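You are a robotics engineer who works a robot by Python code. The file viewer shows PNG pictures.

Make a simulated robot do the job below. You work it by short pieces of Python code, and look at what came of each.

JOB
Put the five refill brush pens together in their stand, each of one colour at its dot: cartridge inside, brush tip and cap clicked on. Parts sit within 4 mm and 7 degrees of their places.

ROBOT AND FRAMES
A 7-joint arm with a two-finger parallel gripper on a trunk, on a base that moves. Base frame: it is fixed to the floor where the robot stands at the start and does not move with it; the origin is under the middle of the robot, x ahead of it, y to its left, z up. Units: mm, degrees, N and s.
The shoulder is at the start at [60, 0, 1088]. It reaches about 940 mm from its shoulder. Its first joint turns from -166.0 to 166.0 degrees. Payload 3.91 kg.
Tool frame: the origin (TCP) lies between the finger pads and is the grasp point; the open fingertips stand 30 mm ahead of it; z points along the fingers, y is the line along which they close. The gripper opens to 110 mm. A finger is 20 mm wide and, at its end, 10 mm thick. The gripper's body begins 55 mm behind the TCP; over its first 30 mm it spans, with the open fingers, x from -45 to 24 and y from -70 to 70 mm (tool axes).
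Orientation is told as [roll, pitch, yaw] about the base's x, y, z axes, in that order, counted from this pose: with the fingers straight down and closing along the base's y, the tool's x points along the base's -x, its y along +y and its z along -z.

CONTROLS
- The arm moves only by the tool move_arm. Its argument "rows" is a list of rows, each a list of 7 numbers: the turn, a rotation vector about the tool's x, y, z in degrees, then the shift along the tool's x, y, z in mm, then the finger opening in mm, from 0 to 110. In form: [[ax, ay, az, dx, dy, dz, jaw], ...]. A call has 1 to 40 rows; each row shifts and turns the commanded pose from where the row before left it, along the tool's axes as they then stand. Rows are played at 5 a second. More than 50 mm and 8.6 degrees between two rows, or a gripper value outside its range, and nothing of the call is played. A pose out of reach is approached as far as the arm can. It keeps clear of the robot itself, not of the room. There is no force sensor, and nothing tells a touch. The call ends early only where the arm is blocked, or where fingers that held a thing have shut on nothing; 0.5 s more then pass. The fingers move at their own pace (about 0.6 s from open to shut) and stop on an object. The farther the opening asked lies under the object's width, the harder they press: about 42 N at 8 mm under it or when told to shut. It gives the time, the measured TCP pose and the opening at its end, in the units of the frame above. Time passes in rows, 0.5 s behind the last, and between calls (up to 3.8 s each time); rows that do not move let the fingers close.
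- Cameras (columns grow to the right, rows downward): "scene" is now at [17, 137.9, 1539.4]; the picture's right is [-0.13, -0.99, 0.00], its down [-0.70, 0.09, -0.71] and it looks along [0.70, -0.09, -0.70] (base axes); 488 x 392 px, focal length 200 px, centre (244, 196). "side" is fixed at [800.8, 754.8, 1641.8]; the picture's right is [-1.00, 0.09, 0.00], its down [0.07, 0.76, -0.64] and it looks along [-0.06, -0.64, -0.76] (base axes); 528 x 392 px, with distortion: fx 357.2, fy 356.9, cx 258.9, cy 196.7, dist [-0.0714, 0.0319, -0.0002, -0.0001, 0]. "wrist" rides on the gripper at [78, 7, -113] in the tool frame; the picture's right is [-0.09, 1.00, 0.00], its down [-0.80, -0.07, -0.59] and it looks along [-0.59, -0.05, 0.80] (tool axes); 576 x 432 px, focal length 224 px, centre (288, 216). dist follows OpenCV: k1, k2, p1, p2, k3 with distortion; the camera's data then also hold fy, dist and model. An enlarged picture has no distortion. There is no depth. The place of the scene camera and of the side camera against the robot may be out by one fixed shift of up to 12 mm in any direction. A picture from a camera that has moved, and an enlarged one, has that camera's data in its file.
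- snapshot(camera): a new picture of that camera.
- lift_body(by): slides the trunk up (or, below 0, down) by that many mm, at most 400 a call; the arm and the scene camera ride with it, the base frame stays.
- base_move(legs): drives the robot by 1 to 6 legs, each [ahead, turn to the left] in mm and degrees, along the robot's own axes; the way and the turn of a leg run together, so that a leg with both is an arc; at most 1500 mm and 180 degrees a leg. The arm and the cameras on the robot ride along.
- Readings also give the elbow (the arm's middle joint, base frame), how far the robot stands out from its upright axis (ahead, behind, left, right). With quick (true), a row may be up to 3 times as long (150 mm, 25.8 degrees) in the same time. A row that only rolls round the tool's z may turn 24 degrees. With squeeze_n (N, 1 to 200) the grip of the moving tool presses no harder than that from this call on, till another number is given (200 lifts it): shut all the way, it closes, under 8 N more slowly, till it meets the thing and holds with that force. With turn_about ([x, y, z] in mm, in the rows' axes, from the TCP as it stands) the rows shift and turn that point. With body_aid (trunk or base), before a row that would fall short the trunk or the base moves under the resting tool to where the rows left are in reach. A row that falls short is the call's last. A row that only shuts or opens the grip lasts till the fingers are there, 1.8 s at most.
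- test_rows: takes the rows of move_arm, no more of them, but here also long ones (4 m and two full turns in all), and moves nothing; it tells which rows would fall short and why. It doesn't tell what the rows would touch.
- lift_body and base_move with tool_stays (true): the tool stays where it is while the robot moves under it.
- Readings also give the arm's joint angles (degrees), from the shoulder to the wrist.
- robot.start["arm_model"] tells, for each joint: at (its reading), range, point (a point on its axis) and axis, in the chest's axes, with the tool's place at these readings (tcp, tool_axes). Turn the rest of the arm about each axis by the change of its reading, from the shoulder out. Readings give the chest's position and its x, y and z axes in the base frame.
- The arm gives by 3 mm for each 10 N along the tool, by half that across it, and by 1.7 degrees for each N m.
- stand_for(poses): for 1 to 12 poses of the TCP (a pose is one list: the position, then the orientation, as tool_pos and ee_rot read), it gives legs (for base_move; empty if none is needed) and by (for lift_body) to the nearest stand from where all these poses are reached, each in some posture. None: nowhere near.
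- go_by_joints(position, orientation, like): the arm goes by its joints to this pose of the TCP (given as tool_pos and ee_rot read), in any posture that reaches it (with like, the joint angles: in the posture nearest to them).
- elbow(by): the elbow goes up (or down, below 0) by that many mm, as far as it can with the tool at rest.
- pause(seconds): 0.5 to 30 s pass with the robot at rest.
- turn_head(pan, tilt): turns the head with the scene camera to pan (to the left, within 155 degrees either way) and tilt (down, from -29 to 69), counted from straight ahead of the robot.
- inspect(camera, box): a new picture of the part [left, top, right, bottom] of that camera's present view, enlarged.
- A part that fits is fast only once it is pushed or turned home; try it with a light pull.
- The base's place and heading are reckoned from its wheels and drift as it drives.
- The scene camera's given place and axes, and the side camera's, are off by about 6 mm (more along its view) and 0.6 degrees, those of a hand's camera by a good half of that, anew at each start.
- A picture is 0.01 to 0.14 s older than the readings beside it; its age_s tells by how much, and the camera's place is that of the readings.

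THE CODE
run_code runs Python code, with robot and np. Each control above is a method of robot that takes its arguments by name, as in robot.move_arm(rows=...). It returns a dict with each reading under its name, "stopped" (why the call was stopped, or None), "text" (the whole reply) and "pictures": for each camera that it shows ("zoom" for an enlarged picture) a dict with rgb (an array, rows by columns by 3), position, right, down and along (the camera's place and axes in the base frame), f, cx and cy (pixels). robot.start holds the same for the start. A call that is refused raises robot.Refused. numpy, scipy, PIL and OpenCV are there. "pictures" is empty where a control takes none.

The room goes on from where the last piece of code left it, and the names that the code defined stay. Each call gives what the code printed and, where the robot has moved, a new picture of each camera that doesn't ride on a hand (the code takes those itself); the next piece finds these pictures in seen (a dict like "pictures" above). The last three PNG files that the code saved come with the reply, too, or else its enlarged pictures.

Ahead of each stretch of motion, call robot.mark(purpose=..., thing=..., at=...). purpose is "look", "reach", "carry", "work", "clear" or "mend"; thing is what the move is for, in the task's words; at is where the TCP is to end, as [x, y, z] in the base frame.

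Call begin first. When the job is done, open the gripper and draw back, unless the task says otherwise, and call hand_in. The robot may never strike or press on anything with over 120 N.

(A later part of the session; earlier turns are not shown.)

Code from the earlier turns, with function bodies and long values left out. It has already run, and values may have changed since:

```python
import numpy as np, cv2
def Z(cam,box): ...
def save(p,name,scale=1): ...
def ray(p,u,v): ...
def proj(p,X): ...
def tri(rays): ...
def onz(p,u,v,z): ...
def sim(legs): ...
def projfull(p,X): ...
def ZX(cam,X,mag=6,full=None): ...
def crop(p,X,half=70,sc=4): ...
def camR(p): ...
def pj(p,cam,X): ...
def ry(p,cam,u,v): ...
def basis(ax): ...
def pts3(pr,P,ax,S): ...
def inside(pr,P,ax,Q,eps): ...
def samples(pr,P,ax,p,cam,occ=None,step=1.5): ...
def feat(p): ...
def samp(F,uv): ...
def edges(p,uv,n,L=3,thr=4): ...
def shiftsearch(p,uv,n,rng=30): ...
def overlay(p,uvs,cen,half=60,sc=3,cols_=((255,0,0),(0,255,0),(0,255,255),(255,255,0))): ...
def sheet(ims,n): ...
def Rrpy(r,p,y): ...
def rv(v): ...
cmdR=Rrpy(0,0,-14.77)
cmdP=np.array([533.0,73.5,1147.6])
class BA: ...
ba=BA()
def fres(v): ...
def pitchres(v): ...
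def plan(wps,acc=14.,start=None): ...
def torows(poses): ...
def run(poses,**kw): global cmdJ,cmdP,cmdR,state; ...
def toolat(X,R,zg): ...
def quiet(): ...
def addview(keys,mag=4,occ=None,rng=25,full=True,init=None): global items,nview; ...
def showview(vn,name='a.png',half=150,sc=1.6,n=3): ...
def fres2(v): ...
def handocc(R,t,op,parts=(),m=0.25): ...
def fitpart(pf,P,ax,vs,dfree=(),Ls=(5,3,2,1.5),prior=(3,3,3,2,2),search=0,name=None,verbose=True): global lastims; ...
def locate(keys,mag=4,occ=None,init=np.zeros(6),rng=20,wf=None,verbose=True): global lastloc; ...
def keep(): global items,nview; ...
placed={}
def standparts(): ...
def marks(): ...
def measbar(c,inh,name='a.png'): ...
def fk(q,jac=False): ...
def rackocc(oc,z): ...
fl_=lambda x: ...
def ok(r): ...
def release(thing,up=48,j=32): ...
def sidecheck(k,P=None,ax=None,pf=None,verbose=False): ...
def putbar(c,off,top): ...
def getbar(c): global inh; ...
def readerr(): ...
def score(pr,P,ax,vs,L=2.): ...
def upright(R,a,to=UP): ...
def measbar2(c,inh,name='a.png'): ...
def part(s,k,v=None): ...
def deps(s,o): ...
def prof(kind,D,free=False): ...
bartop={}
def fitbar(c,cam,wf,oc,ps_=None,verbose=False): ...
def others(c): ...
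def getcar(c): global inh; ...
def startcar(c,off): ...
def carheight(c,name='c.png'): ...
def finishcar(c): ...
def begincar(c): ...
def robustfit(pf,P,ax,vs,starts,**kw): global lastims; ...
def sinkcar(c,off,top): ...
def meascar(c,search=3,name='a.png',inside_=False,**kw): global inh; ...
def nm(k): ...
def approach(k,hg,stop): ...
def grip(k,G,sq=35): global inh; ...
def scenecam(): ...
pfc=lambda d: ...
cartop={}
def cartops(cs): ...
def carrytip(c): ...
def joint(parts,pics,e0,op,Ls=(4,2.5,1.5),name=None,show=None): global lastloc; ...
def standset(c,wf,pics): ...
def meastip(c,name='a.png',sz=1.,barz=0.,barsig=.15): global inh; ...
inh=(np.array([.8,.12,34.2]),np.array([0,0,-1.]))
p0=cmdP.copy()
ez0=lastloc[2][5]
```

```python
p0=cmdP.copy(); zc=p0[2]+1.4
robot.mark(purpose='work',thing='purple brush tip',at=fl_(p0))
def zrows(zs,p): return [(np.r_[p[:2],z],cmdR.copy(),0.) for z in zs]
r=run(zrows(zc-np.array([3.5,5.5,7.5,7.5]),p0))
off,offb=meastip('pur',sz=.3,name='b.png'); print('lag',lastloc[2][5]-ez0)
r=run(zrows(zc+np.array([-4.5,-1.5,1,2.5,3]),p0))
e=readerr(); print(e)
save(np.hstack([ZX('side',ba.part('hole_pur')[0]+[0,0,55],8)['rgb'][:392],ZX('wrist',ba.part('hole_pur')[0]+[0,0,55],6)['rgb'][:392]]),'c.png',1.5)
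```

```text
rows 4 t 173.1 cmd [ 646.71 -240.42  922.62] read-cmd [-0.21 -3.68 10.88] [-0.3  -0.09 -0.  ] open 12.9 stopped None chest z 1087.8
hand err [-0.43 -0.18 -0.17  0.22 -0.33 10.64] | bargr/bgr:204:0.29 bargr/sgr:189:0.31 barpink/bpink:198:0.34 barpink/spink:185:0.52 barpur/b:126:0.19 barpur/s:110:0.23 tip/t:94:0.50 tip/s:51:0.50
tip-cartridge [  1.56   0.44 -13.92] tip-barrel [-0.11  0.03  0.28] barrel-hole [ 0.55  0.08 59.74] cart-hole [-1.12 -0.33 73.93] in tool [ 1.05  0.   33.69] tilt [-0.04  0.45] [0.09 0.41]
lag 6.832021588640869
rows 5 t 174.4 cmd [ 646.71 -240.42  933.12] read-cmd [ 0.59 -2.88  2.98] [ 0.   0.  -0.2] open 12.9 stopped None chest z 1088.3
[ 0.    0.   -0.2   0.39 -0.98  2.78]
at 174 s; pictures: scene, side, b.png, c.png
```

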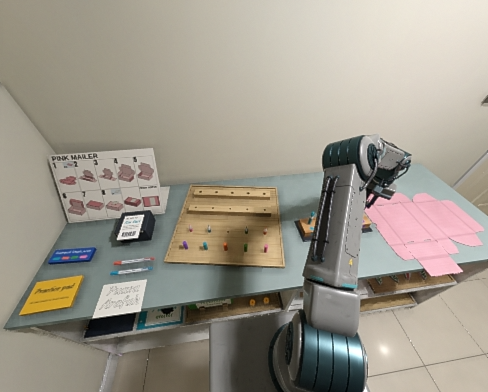

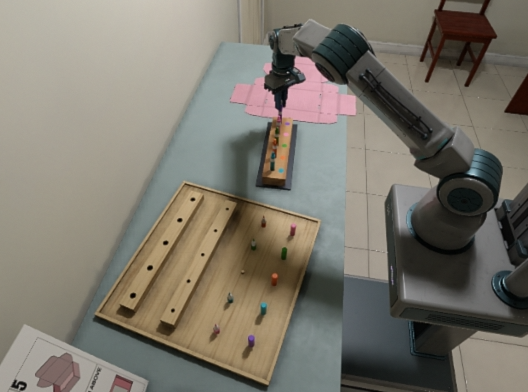

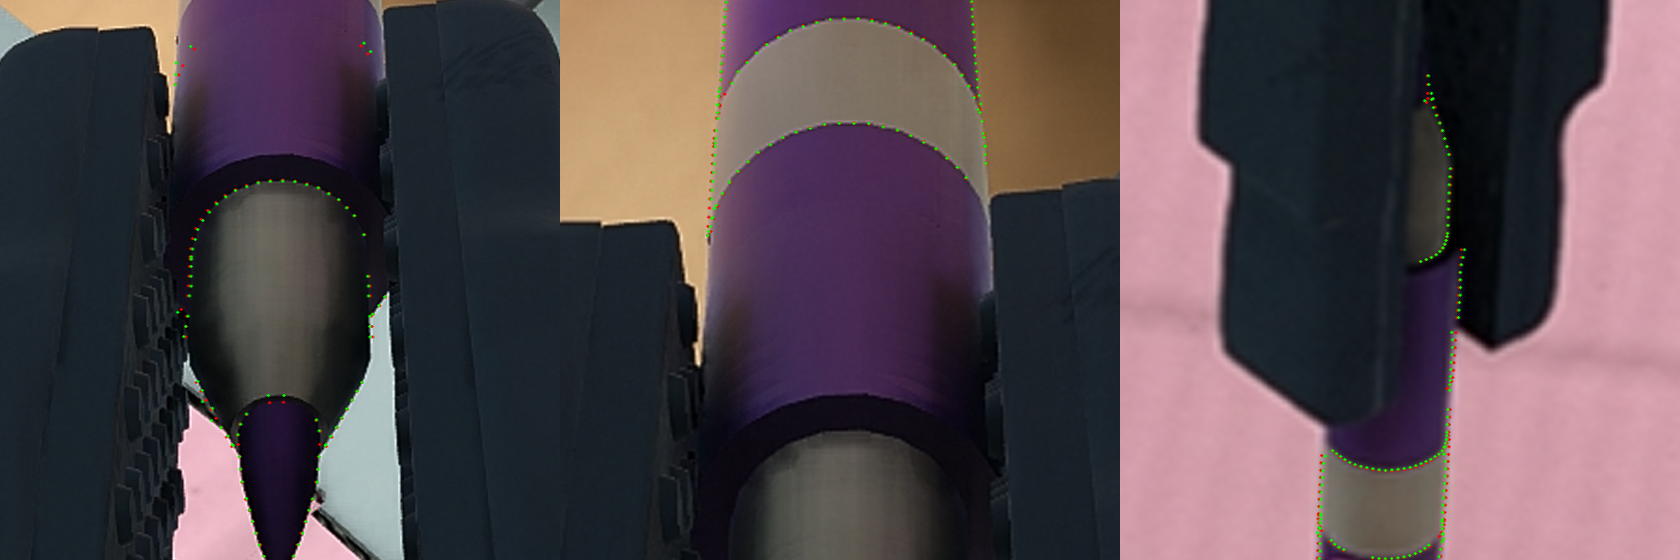

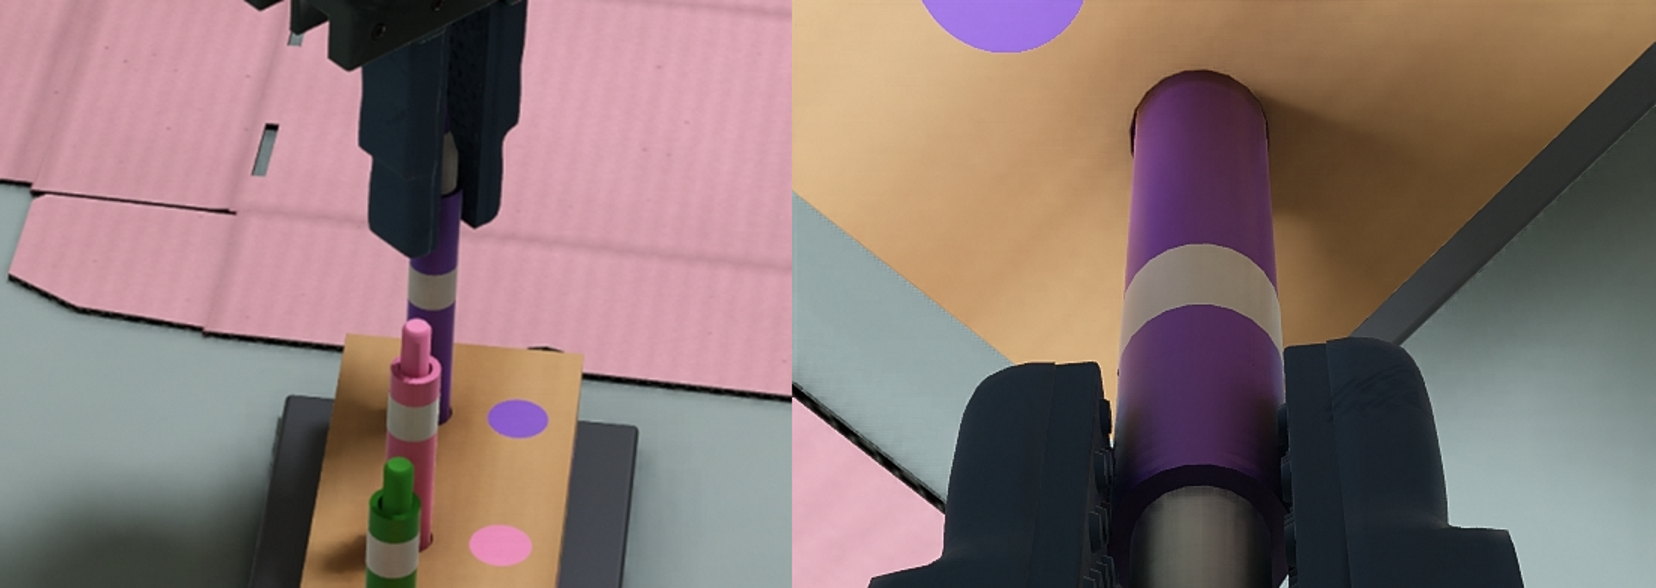

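```python
off,offb=meastip('pur',sz=.3,name='b.png',barz=2.5,barsig=2); print('lag',lastloc[2][5]-ez0)
```

```text
hand err [-0.23  0.06 -0.19  0.52 -0.76  2.37] | bargr/bgr:203:0.30 bargr/sgr:190:0.33 barpink/bpink:199:0.30 barpink/spink:185:0.48 barpur/b:126:0.19 barpur/s:117:0.21 tip/t:86:0.42 tip/s:49:0.38
tip-cartridge [  1.74   0.05 -11.78] tip-barrel [-0.1   0.01  0.31] barrel-hole [ 0.72 -0.29 61.84] cart-hole [-1.12 -0.33 73.93] in tool [ 0.98 -0.02 33.78] tilt [0.27 0.27] [0.13 0.37]
lag -1.4458328613502531
at 174 s; pictures: b.png
```

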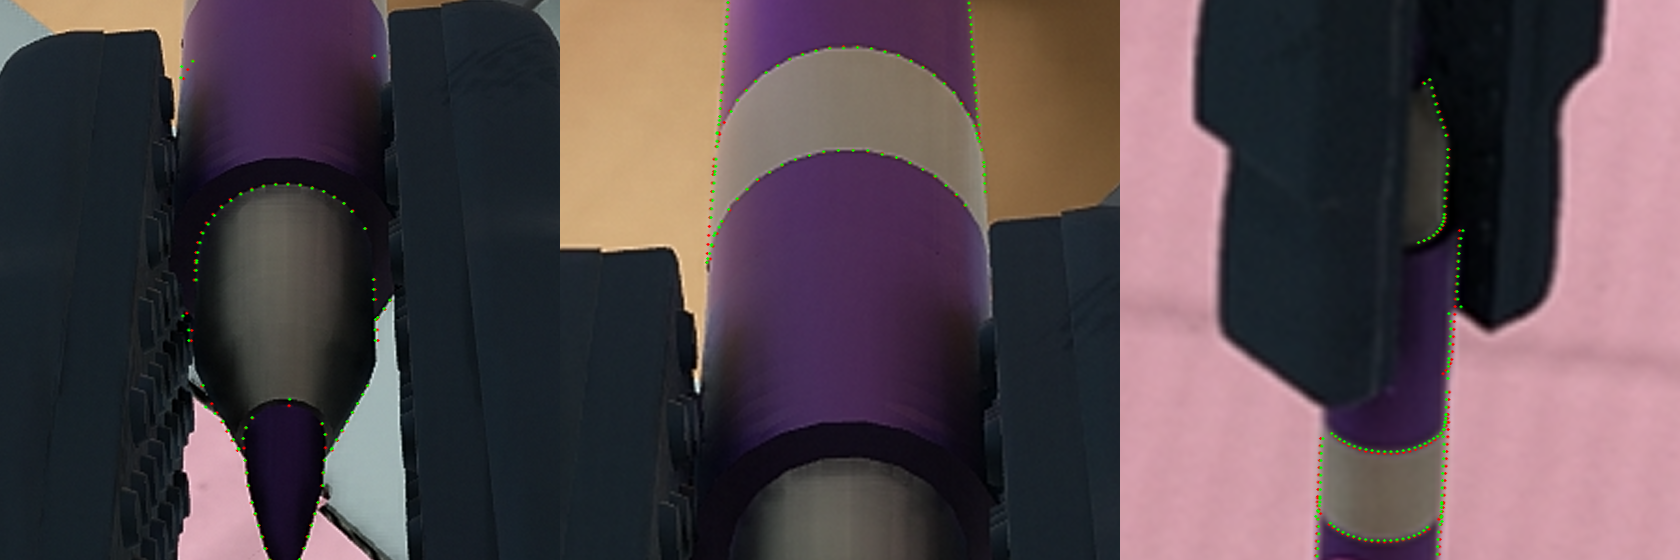

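```python
def setdown_release(c,what,down,up,h):
    p=cmdP-[0,0,down]
    robot.mark(purpose='clear',thing=what,at=fl_(p+[0,0,up]))
    ps=[(cmdP-[0,0,down*.6],cmdR.copy(),0.),(p,cmdR.copy(),0.),(p,cmdR.copy(),0.),(p,cmdR.copy(),34.)]+plan([dict(p=p+[0,0,up],v=30)],start=(p,cmdR,34.))
    ok(run(ps)); placed[c]=h
    B,b_=bartop[c]; bartop[c]=(np.r_[B[:2],ba.v['zhole']+60],b_)
setdown_release('pur','purple brush tip',3.3,58,108)
G,p=approach('tip_pink',4.5,10)
grip('tip_pink',G)
cartops(['pink']);
carrytip('pink')
off,offb=meastip('pink',sz=.3)
```

```text
rows 9 t 176.9 cmd [ 646.71 -240.42  987.82] read-cmd [-0.31 -2.38  2.38] [ 0.   0.  -0.2] open 33.8 stopped None chest z 1088.3
side check tip_pink [-0.21 -0.25  0.  ] [0.03 0.18]
rows 25 t 182.3 cmd [872.08 463.63 851.83] read-cmd [ 0.52 -1.73  3.17] [ 0.2  -0.02  0.1 ] open 33.8 stopped None chest z 1087.7
hand err [ 0.01 -0.06  0.03 -0.22  0.17  2.71] {'tip_pink': 0.28, 'tip_teal': 0.19, 'cap_pur': 0.34}
fit [872.03 463.63 807.35   0.05   0.01] sd [0.04 0.02 0.05 0.06 0.04] med 0.34 n [176]
part moved [-0.05 -0.01  0.02] in tool [-0.14 -0.17 47.19]
rows 5 t 184.2 cmd [872.31 463.47 839.12] read-cmd [ 1.09 -2.57  2.68] [ 0.1  -0.01 -0.  ] open 12.5 stopped None chest z 1087.7
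scores [(65, [0.0, 0.0, 0.0]), (65, [-0.0, 0.0, 0.0]), (65, [-0.0, 0.0, 0.0]), (65, [-0.0, 0.0, 0.0]), (65, [-0.0, 0.0, 0.0])] tilt [ 0.4  -0.03]
in hand (array([ 0.3 ,  0.03, 34.64]), array([-0.01,  0.  , -1.  ]))
scene shift [0.08 0.1  0.28] med 0.26311104650580097
pink cartridge [ 0.58 -0.98 73.98] barrel [ 0.28 -0.53 59.77] [-0.57  0.65]
rows 23 t 189.1 cmd [ 658.8  -184.38  954.17] read-cmd [-0.   -2.22  2.63] [-0.05 -0.28  0.1 ] open 12.5 stopped None chest z 1087.6
hand err [-0.1  -0.32  0.11 -0.39 -0.73  2.17] | baror/bor:201:0.30 baror/sor:195:0.43 bargr/bgr:202:0.30 bargr/sgr:195:0.48 barpink/b:195:0.26 barpink/s:186:0.48 barpur/bpur:58:0.25 barpur/spur:44:0.21 tip/t:114:0.31 tip/s:44:0.68 car/b:13:0.54 car/s:30:0.34
tip-cartridge [-0.41 -0.09  8.44] tip-barrel [-0.17 -0.79 22.2 ] barrel-hole [ 0.2  -0.34 60.09] cart-hole [ 0.44 -1.04 73.85] in tool [ 0.36  0.03 34.5 ] tilt [-0.1  -0.17] [-0.21  0.31]
at 189 s; pictures: scene, side, c.png, a.png
```

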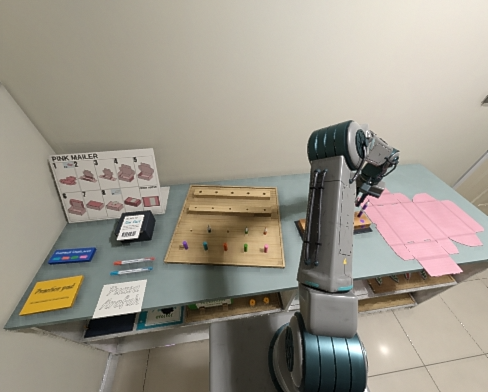

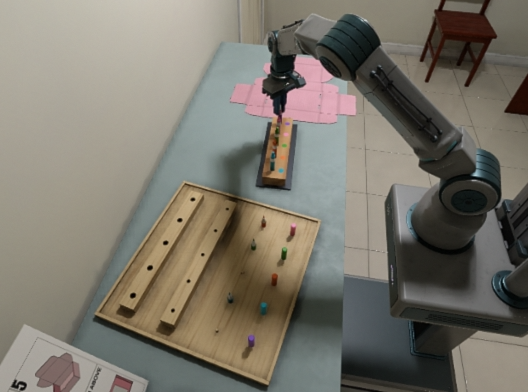

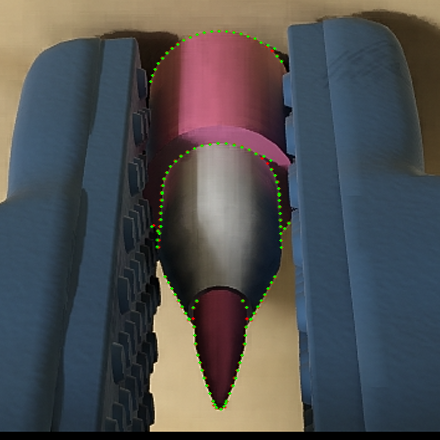

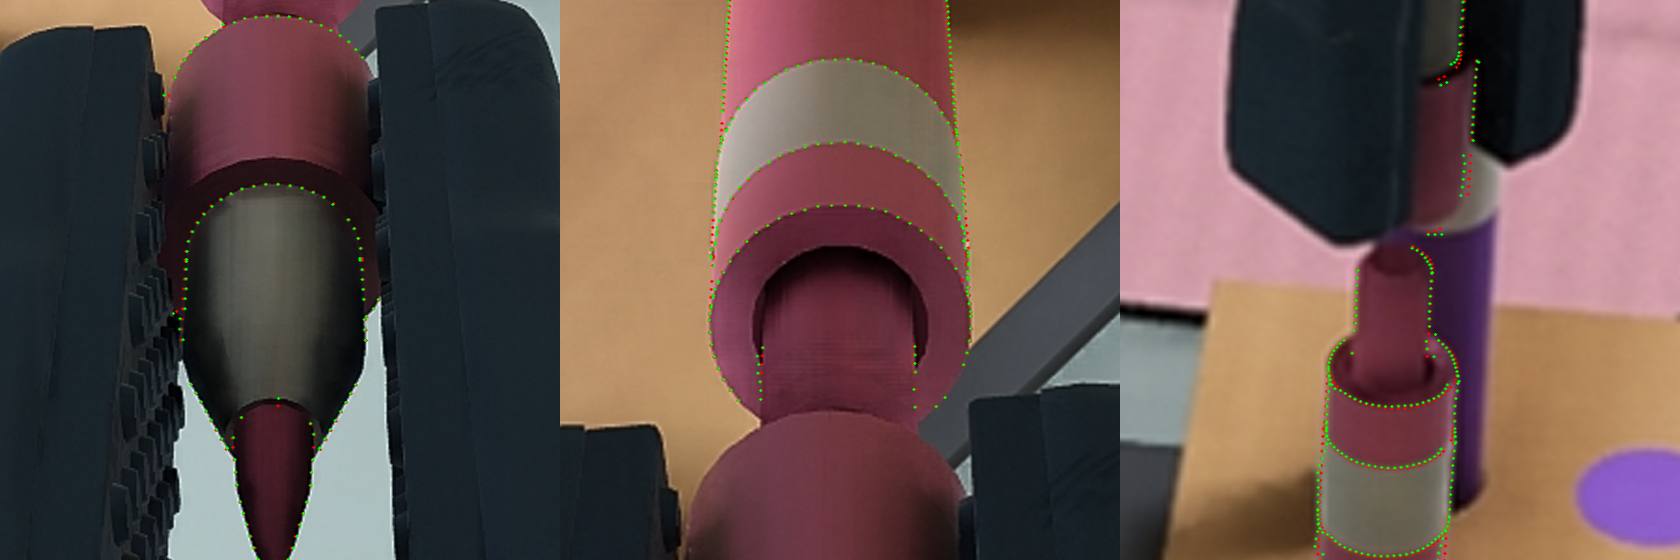

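```python
def starttip(c,off,offb):
    assert np.hypot(*off[:2])<3.5 and 2<off[2]<14
    e=lastloc[2]; o=.8*off[:2]+.2*offb[:2]; corr=-(o-0.3*(e[3:5]-[.1,-.5]))
    p1=cmdP+np.r_[corr,-(off[2]-2)]
    ok(run(plan([dict(p=p1,v=3.5),dict(p=p1+[0,0,-6],v=2.5)])))
    return meastip(c,sz=.1)
def presspull(what,offb,press=7.5):
    p0=cmdP.copy(); zc=p0[2]-offb[2]; p1=np.r_[p0[:2]-.8*offb[:2],zc+4]; pc=np.r_[p1[:2],zc]
    robot.mark(purpose='work',thing=what,at=fl_(pc))
    ps=plan([dict(p=p1,v=4),dict(p=pc-[0,0,press],v=2.5)]); ps+=zrows(zc+np.array([-press,-press,-4.5,-1.5,1.5,3.2,4]),pc)
    ok(run(ps))
def dotip(c,off,offb):
    off,offb=starttip(c,off,offb); assert off[2]<-2.3
    presspull(nm('tip_'+c),offb)
    off,offb=meastip(c,sz=.3,name='b.png',barz=3,barsig=2)
    return offb,bartop[c][0][2]-ba.v['zhole'][0]-60
offb,rise=dotip('pink',off,offb); print(rise)
```

```text
rows 5 t 190.5 cmd [ 659.02 -184.22  941.73] read-cmd [ 1.98 -2.68  5.67] [-0.05 -0.28  0.1 ] open 12.5 stopped None chest z 1087.6
hand err [-0.06 -0.38  0.09  0.38 -0.15  4.67] | baror/bor:202:0.28 baror/sor:196:0.38 bargr/bgr:201:0.29 bargr/sgr:196:0.47 barpink/b:182:0.26 barpink/s:182:0.42 barpur/bpur:64:0.17 barpur/spur:20:0.24 tip/t:114:0.33 tip/s:55:0.20 car/s:5:0.36
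tip-cartridge [ 0.44  0.73 -1.45] tip-barrel [ 0.83  0.06 12.37] barrel-hole [ 0.17 -0.39 60.03] cart-hole [ 0.56 -1.05 73.85] in tool [ 0.41  0.01 34.46] tilt [-0.1  -0.24] [-0.24  0.29]
Traceback (most recent call last):
  File "code61", line 18, in <module>
    offb,rise=dotip('pink',off,offb); print(rise)
              ~~~~~^^^^^^^^^^^^^^^^^
  File "code61", line 14, in dotip
    off,offb=starttip(c,off,offb); assert off[2]<-2.3
                                          ^^^^^^^^^^^
AssertionError
at 191 s; pictures: scene, side, a.png
```

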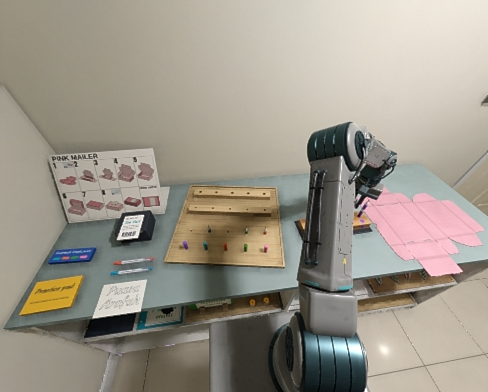

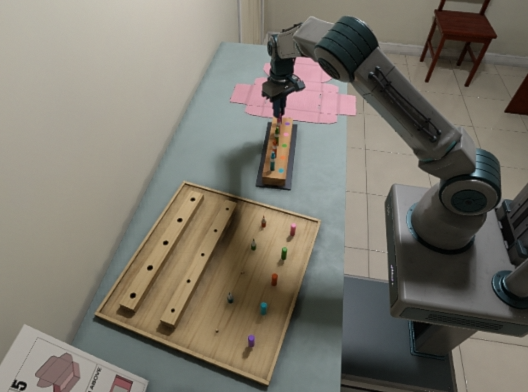

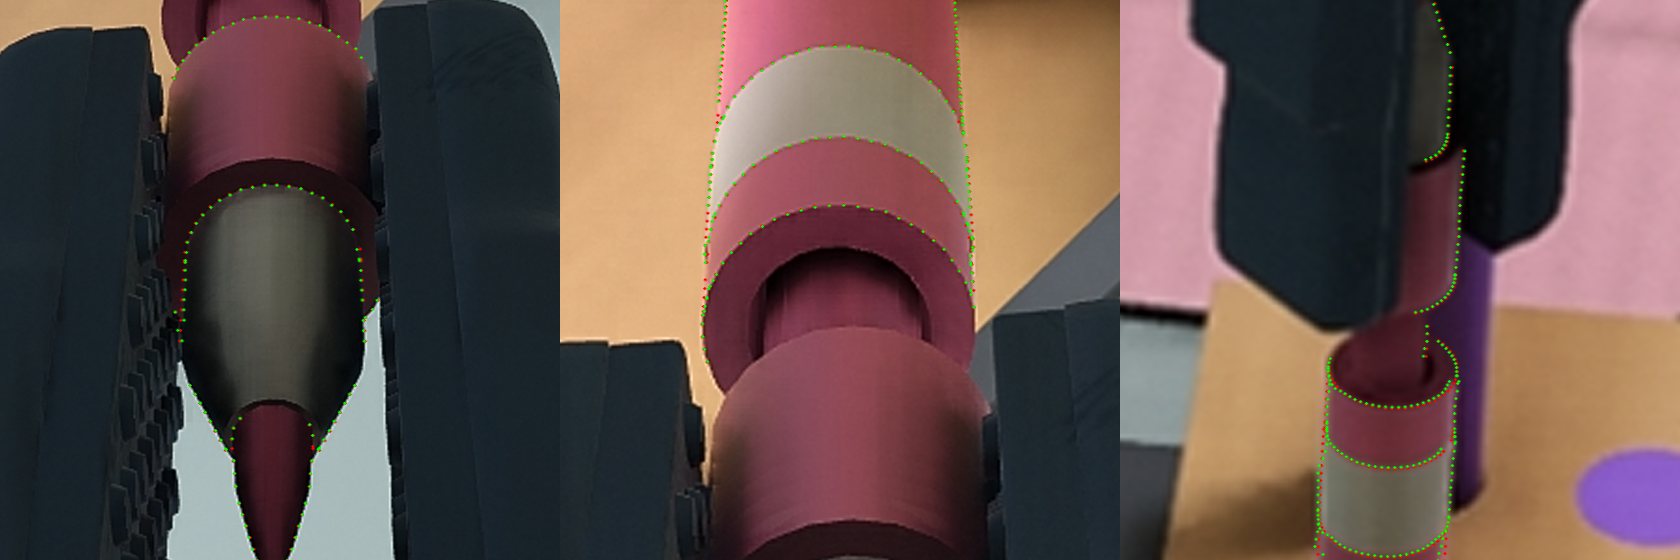

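```python
p0=cmdP.copy()
ok(run([(p0+o,cmdR.copy(),0.) for o in np.array([[-.3,-.3,.3],[-.55,-.55,0],[-.6,-.55,-1.2],[-.6,-.5,-2.7]])]))
off,offb=meastip('pink',sz=.1)
if off[2]<-3:
    presspull(nm('tip_pink'),offb)
    off,offb=meastip('pink',sz=.3,name='b.png',barz=2.5,barsig=2)
```

```text
rows 4 t 191.6 cmd [ 658.42 -184.72  939.03] read-cmd [ 0.48 -2.18  2.67] [-0.05 -0.28  0.1 ] open 12.5 stopped None chest z 1087.6
hand err [-0.07 -0.37  0.09  0.63 -0.76  2.96] | baror/bor:206:0.27 baror/sor:196:0.32 bargr/bgr:201:0.31 bargr/sgr:196:0.49 barpink/b:174:0.30 barpink/s:171:0.48 barpur/bpur:63:0.21 barpur/spur:17:0.22 tip/t:110:0.31 tip/s:56:0.29
tip-cartridge [ 0.09 -0.37 -5.8 ] tip-barrel [ 0.47 -1.03  7.99] barrel-hole [ 0.18 -0.39 60.06] cart-hole [ 0.56 -1.05 73.85] in tool [ 0.44  0.01 34.4 ] tilt [-0.1  -0.21] [-0.26  0.3 ]
rows 13 t 194.5 cmd [ 658.04 -183.9   935.04] read-cmd [ 1.16 -2.5   3.36] [-0.05 -0.28  0.1 ] open 12.5 stopped None chest z 1087.6
hand err [-0.11 -0.33  0.09  0.58 -0.54  3.06] | baror/bor:206:0.28 baror/sor:191:0.35 bargr/bgr:201:0.29 bargr/sgr:198:0.50 barpink/b:125:0.15 barpink/s:123:0.55 barpur/bpur:62:0.18 barpur/spur:12:0.20 tip/t:96:0.39 tip/s:45:0.16
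tip-cartridge [-0.41  0.65 -9.68] tip-barrel [-0.04 -0.07  0.04] barrel-hole [ 0.19 -0.33 64.13] cart-hole [ 0.56 -1.05 73.85] in tool [ 0.46 -0.03 34.39] tilt [ 0.02 -0.17] [-0.48  0.45]
at 195 s; pictures: scene, side, a.png, b.png
```

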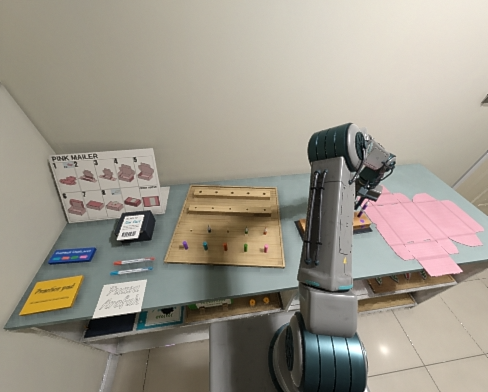

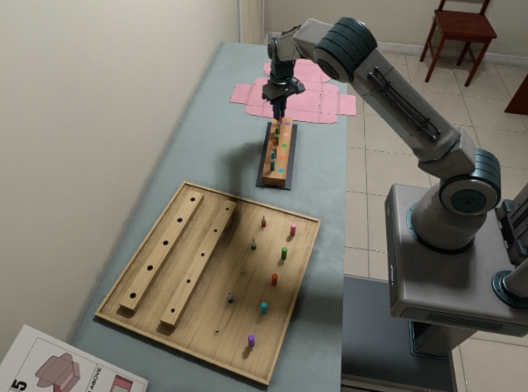

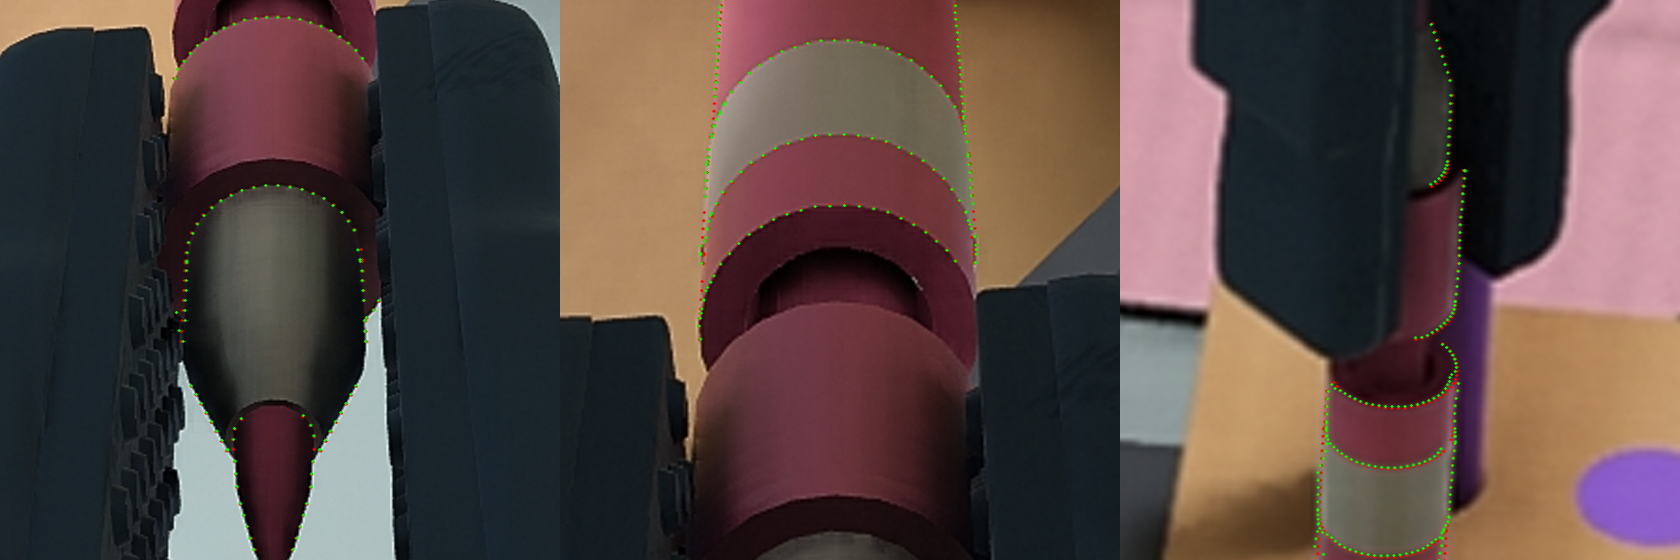

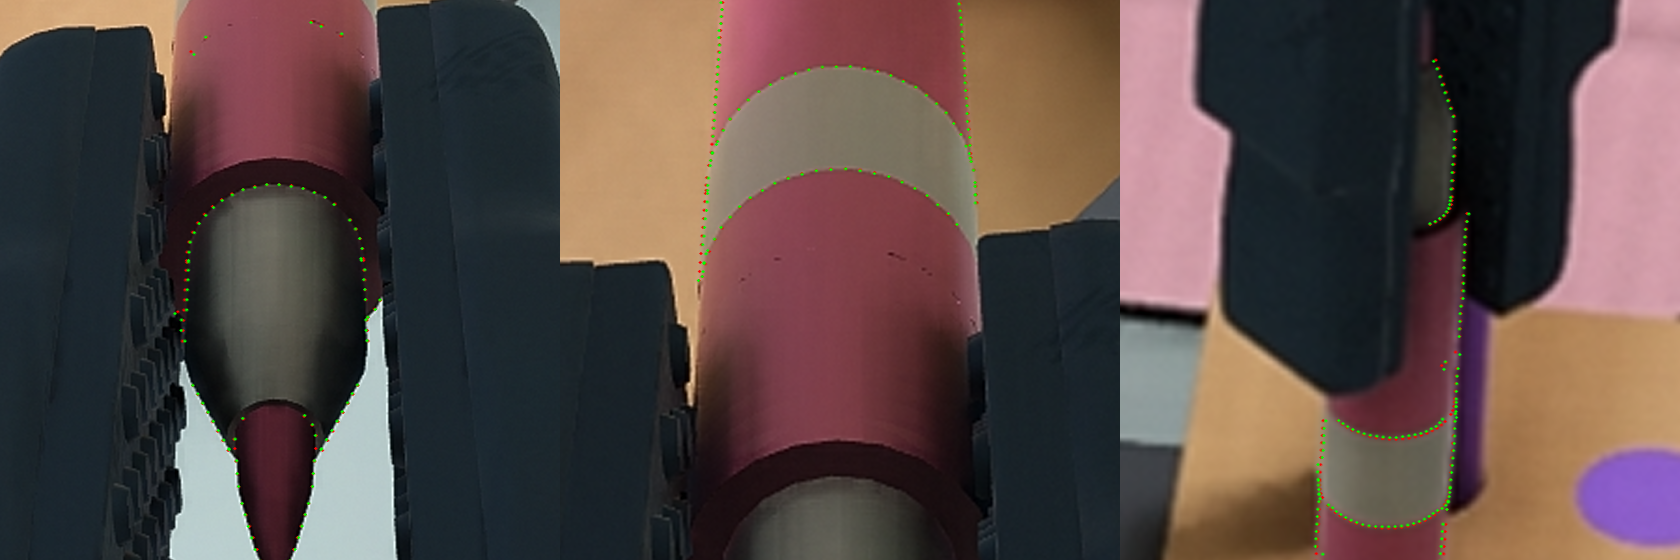

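```python
def carrytip(c):
    Rs=Rrpy(0,0,-55); T=cartop[c]+[0,0,3.5]-Rs@inh[0]-[.3,-.7,0]; G=cmdP.copy()
    robot.mark(purpose='carry',thing=nm('tip_'+c),at=fl_(T-[0,0,17.5]))
    B=G.copy(); B[2]=T[2]+25
    r=run(plan([dict(p=G+[0,0,12],v=12),dict(p=B,b=45),dict(p=T+[0,0,32],R=Rs,b=18),dict(p=T+[0,0,7],v=20),dict(p=T,v=3.5)])); ok(r)
def starttip(c,off,offb):
    assert np.hypot(*off[:2])<3.5 and 0.5<off[2]<14
    if np.hypot(*off[:2])>.45 or off[2]>4:
        e=lastloc[2]; corr=-(off[:2]-0.3*(e[3:5]-[.3,-.7]))
        ok(run(plan([dict(p=cmdP+np.r_[corr,-max(0,off[2]-1.2)],v=1.8)]))); off,offb=meastip(c,sz=.1)
    p1=cmdP+np.r_[-.8*off[:2],-max(.3,off[2]-.3)]
    ok(run(plan([dict(p=p1,v=1.5),dict(p=p1+[0,0,-4],v=2.2)])))
    return meastip(c,sz=.1)
def wholetip(c):
    G,p=approach('tip_'+c,4.5,10); grip('tip_'+c,G); carrytip(c)
    off,offb=meastip(c,sz=.3)
    return dotip(c,off,offb)
setdown_release('pink','pink brush tip',4.5,58,108)
offb,rise=wholetip('gr'); print(rise)
```

```text
rows 9 t 196.9 cmd [ 658.04 -183.9   988.54] read-cmd [-0.84 -2.4   3.96] [-0.11 -0.2   0.1 ] open 33.7 stopped None chest z 1086.6
side check tip_gr [-0.39 -0.29 -0.  ] [-0.01  0.11]
rows 19 t 201.0 cmd [772.41 245.57 851.83] read-cmd [-1.11 -3.07  3.97] [-0.09  0.03  0.2 ] open 33.7 stopped None chest z 1088.5
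hand err [-0.11 -0.07  0.2  -0.53 -1.85  3.  ] {'tip_gr': 0.29, 'tip_or': 0.21, 'cap_gr': 0.27, 'cap_or': 0.29, 'cap_pink': 0.24, 'tip_teal': 0.28}
fit [772.42 245.59 807.34   0.04  -0.01] sd [0.04 0.02 0.05 0.06 0.05] med 0.36 n [169]
part moved [0.01 0.02 0.01] in tool [ 0.21  2.   47.49]
rows 5 t 203.0 cmd [772.94 247.42 838.83] read-cmd [ 0.56 -3.62  2.57] [-0.09  0.03  0.2 ] open 12.9 stopped None chest z 1088.5
scores [(54, [0.0, 0.0, 0.0]), (54, [-0.0, 0.0, 0.0]), (54, [0.0, -0.0, -0.0]), (54, [-0.0, -0.0, 0.0]), (54, [-0.0, -0.0, -0.0])] tilt [0.6  0.56]
in hand (array([-0.01, -0.14, 34.3 ]), array([-0.01,  0.01, -1.  ]))
rows 18 t 207.0 cmd [ 670.12 -124.87  951.61] read-cmd [ 0.98 -3.73  2.69] [-0.02 -0.14  0.  ] open 12.8 stopped None chest z 1086.5
hand err [ 0.04 -0.15 -0.02  0.84 -1.02  2.09] | barteal/bteal:203:0.23 barteal/steal:202:0.38 baror/bor:197:0.36 baror/sor:187:0.55 bargr/b:193:0.25 bargr/s:185:0.38 barpink/bpink:61:0.20 barpink/spink:25:0.36 barpur/bpur:155:0.32 tip/t:112:0.34 tip/s:53:0.75 car/b:9:0.09 car/s:21:0.20
tip-cartridge [0.39 0.45 6.11] tip-barrel [ 0.1   1.2  20.69] barrel-hole [-0.03  0.28 59.68] cart-hole [-0.32  1.02 74.26] in tool [ 0.22 -0.08 33.77] tilt [0.43 0.25] [-0.23  0.28]
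rows 3 t 207.9 cmd [ 669.89 -125.41  946.7 ] read-cmd [ 1.01 -3.39  3.4 ] [-0.02 -0.14  0.  ] open 12.8 stopped None chest z 1086.5
hand err [-0.01 -0.15 -0.01  1.32 -0.74  2.56] | barteal/bteal:203:0.27 barteal/steal:207:0.41 baror/bor:196:0.34 baror/sor:187:0.56 bargr/b:189:0.21 bargr/s:180:0.34 barpink/bpink:61:0.28 barpink/spink:20:0.38 barpur/bpur:151:0.32 tip/t:116:0.31 tip/s:54:0.39 car/s:10:0.37
tip-cartridge [0.61 0.16 1.69] tip-barrel [ 0.31  0.9  16.24] barrel-hole [ 0.    0.3  59.71] cart-hole [-0.3   1.04 74.26] in tool [ 0.23 -0.08 33.76] tilt [0.43 0.27] [-0.19  0.29]
rows 3 t 208.8 cmd [ 669.4  -125.54  941.31] read-cmd [ 1.2  -2.26  3.09] [-0.02 -0.14  0.  ] open 12.8 stopped None chest z 1086.5
hand err [ 0.01 -0.18 -0.01  0.42 -0.22  3.  ] | barteal/bteal:205:0.23 barteal/steal:208:0.36 baror/bor:196:0.33 baror/sor:192:0.56 bargr/b:163:0.21 bargr/s:172:0.34 barpink/bpink:14:0.10 barpink/spink:15:0.11 barpur/bpur:138:0.29 tip/t:112:0.32 tip/s:53:0.35
tip-cartridge [-0.78  0.58 -3.23] tip-barrel [-1.06  1.36 11.37] barrel-hole [-0.02  0.27 59.67] cart-hole [-0.3   1.04 74.26] in tool [ 0.26 -0.08 33.72] tilt [0.36 0.3 ] [-0.23  0.29]
rows 14 t 211.7 cmd [ 670.25 -126.62  933.94] read-cmd [ 1.05 -2.28  3.06] [-0.11 -0.2   0.  ] open 12.8 stopped None chest z 1086.4
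hand err [-0.08 -0.11 -0.05  0.54 -0.15  2.88] | barteal/bteal:206:0.28 barteal/steal:210:0.39 baror/bor:195:0.32 baror/sor:190:0.56 bargr/b:124:0.18 bargr/s:120:0.53 barpink/bpink:58:0.18 barpink/spink:8:0.94 barpur/bpur:113:0.30 tip/t:96:0.36 tip/s:46:0.30
tip-cartridge [  0.28  -0.59 -11.03] tip-barrel [-0.11  0.11  0.4 ] barrel-hole [ 0.08  0.34 62.83] cart-hole [-0.3   1.04 74.26] in tool [ 0.1  -0.04 34.03] tilt [ 0.29 -0.14] [-0.19  0.52]
2.8330109379172654
at 212 s; pictures: scene, side, c.png, a.png, b.png
```

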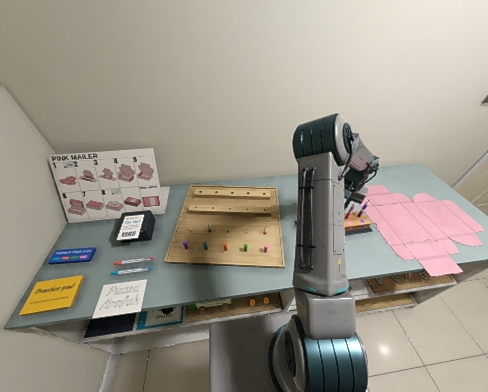

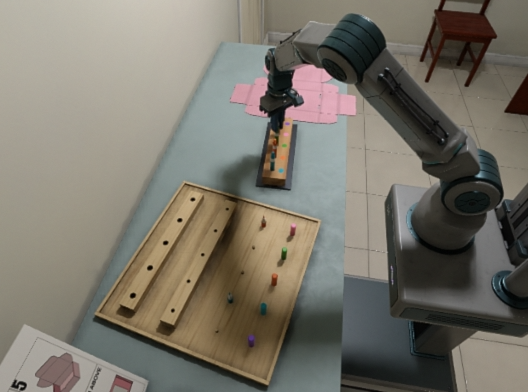

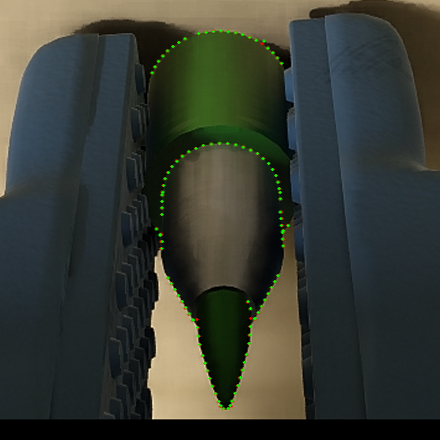

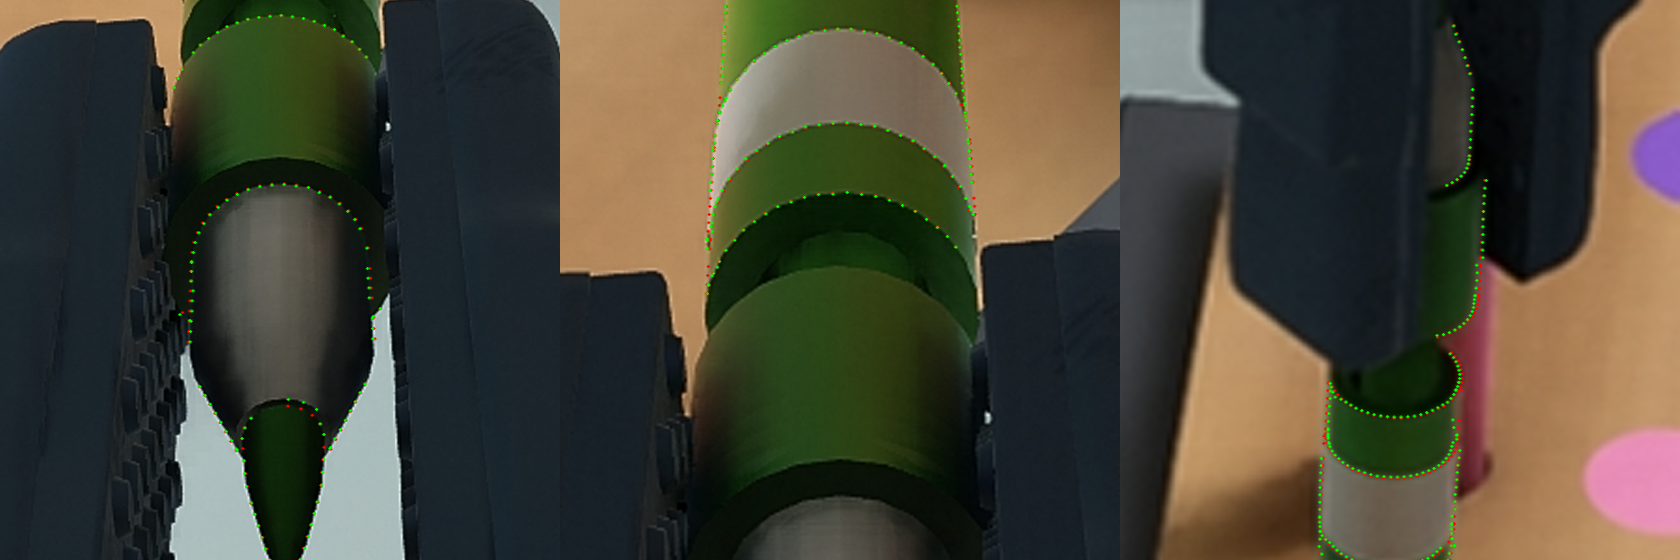

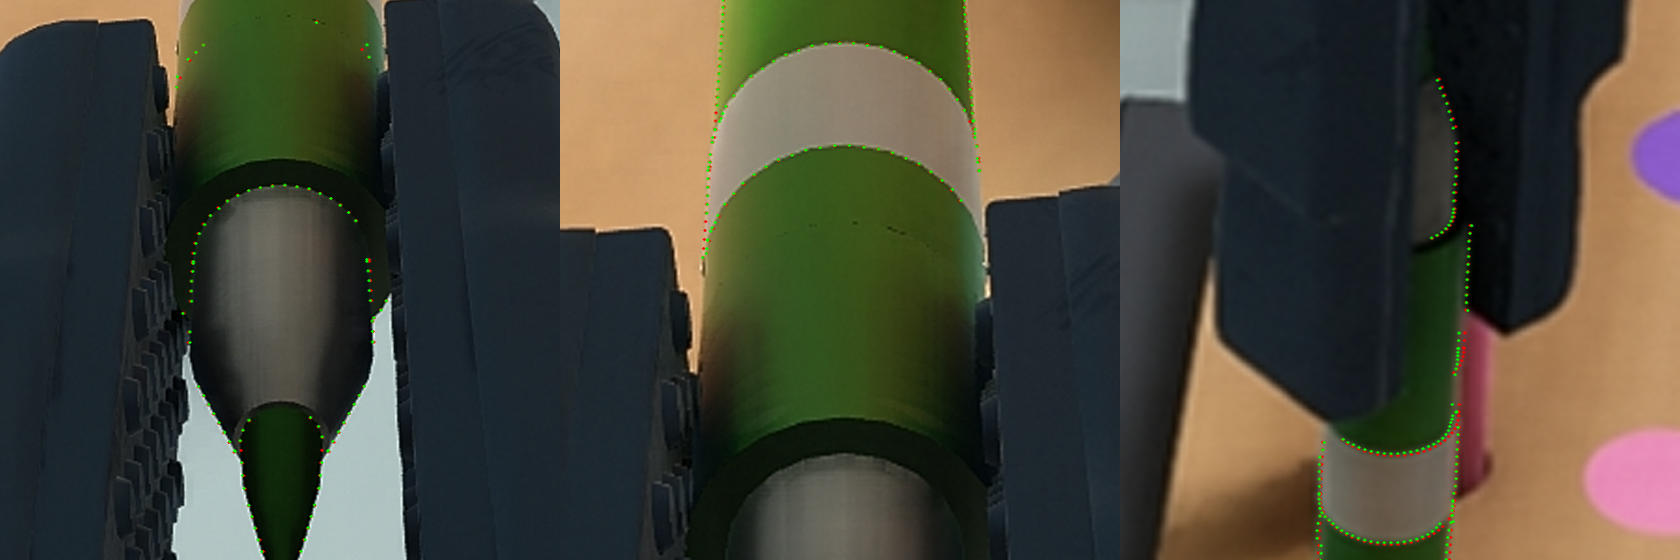

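```python
setdown_release('gr','green brush tip',3.8,58,108)
offb,rise=wholetip('or'); print(rise)
```

```text
rows 9 t 214.1 cmd [ 670.25 -126.62  988.14] read-cmd [ 1.05 -1.88  2.86] [-0.02 -0.14  0.  ] open 33.8 stopped None chest z 1088.4
side check tip_or [-0.31 -0.08 -0.  ] [-0.02  0.14]
rows 16 t 217.8 cmd [739.25 172.9  851.83] read-cmd [ 1.55 -2.6   3.57] [-0.27 -0.1  -0.2 ] open 33.8 stopped None chest z 1088.2
hand err [-0.2  -0.18 -0.04  1.16 -1.29  3.32] {'tip_or': 0.3, 'cap_pink': 0.22}
fit [739.2  172.92 807.34   0.05   0.  ] sd [0.03 0.03 0.05 0.06 0.05] med 0.42 n [170]
part moved [-0.05  0.02  0.01] in tool [ 1.85  0.76 47.8 ]
rows 6 t 219.9 cmd [738.09 174.19 838.51] read-cmd [ 2.31 -2.09  1.29] [-0.31 -0.19 -0.2 ] open 12.9 stopped None chest z 1088.2
scores [(61, [0.0, 0.0, 0.0]), (61, [-0.0, 0.0, 0.0]), (60, [-0.0, 0.0, 0.0]), (31, [-3.1, 1.3, 1.6]), (30, [-2.1, 1.5, 0.6])] tilt [ 0.58 -0.39]
in hand (array([-1.33,  0.04, 33.74]), array([-0.01, -0.  , -1.  ]))
rows 15 t 223.2 cmd [683.08 -68.92 950.94] read-cmd [ 1.52 -2.68  2.26] [-0.25 -0.17  0.1 ] open 12.9 stopped None chest z 1088.6
hand err [-0.15 -0.36  0.11 -0.68 -1.44  2.07] | barteal/bteal:200:0.45 barteal/steal:212:0.47 baror/b:190:0.27 baror/s:185:0.40 bargr/bgr:58:0.28 bargr/sgr:22:0.22 barpink/bpink:158:0.29 tip/t:112:0.38 tip/s:51:0.57 car/b:9:0.26 car/s:14:0.46
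tip-cartridge [-0.91 -0.18  6.55] tip-barrel [-0.1  -0.11 20.73] barrel-hole [ 0.03 -0.39 59.96] cart-hole [ 0.83 -0.33 74.14] in tool [-0.88  0.04 32.78] tilt [-0.23 -0.04] [-0.35  0.16]
rows 4 t 224.4 cmd [683.7  -68.97 945.59] read-cmd [ 0.8  -2.83  2.51] [-0.25 -0.17  0.1 ] open 12.9 stopped None chest z 1088.6
hand err [-0.19 -0.29  0.12  0.48 -0.68  2.93] | barteal/bteal:201:0.36 barteal/steal:211:0.49 baror/b:187:0.24 baror/s:178:0.40 bargr/bgr:65:0.34 bargr/sgr:15:0.05 barpink/bpink:153:0.37 tip/t:115:0.34 tip/s:50:0.44 car/s:9:0.55
tip-cartridge [0.81 0.51 1.99] tip-barrel [ 1.57  0.49 16.1 ] barrel-hole [ 0.09 -0.31 60.04] cart-hole [ 0.86 -0.32 74.14] in tool [-0.88  0.04 32.85] tilt [-0.07 -0.1 ] [-0.25  0.23]
rows 4 t 225.4 cmd [683.05 -69.37 939.9 ] read-cmd [ 0.95 -2.33  3.2 ] [-0.25 -0.17  0.1 ] open 12.9 stopped None chest z 1088.6
hand err [-0.09 -0.05  0.14  0.19  0.07  2.73] | barteal/bteal:202:0.41 barteal/steal:207:0.51 baror/b:166:0.24 baror/s:160:0.36 bargr/bgr:61:0.28 bargr/sgr:9:0.24 barpink/bpink:139:0.35 tip/t:116:0.37 tip/s:53:0.52
tip-cartridge [-0.14  0.85 -4.06] tip-barrel [ 0.46  0.82 10.02] barrel-hole [ 0.25 -0.29 60.06] cart-hole [ 0.86 -0.32 74.14] in tool [-1.   0.1 33. ] tilt [ 0.06 -0.27] [-0.09  0.23]
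rows 14 t 228.4 cmd [682.68 -70.03 933.89] read-cmd [ 0.52 -3.47  1.11] [-0.16 -0.11  0.1 ] open 12.9 stopped None chest z 1088.6
hand err [-0.11 -0.28  0.14  0.07 -0.64  2.01] | barteal/bteal:198:0.43 barteal/steal:213:0.54 baror/b:120:0.18 baror/s:118:0.23 bargr/bgr:61:0.24 bargr/sgr:4:0.39 barpink/bpink:113:0.31 tip/t:96:0.45 tip/s:41:0.31
tip-cartridge [ -0.68  -0.36 -10.72] tip-barrel [-0.1   0.13  0.16] barrel-hole [ 0.28 -0.81 63.27] cart-hole [ 0.86 -0.32 74.14] in tool [-0.76  0.05 32.93] tilt [ 0.23 -0.61] [-0.16 -0.07]
3.2653311589639316
at 228 s; pictures: scene, side, c.png, a.png, b.png
```

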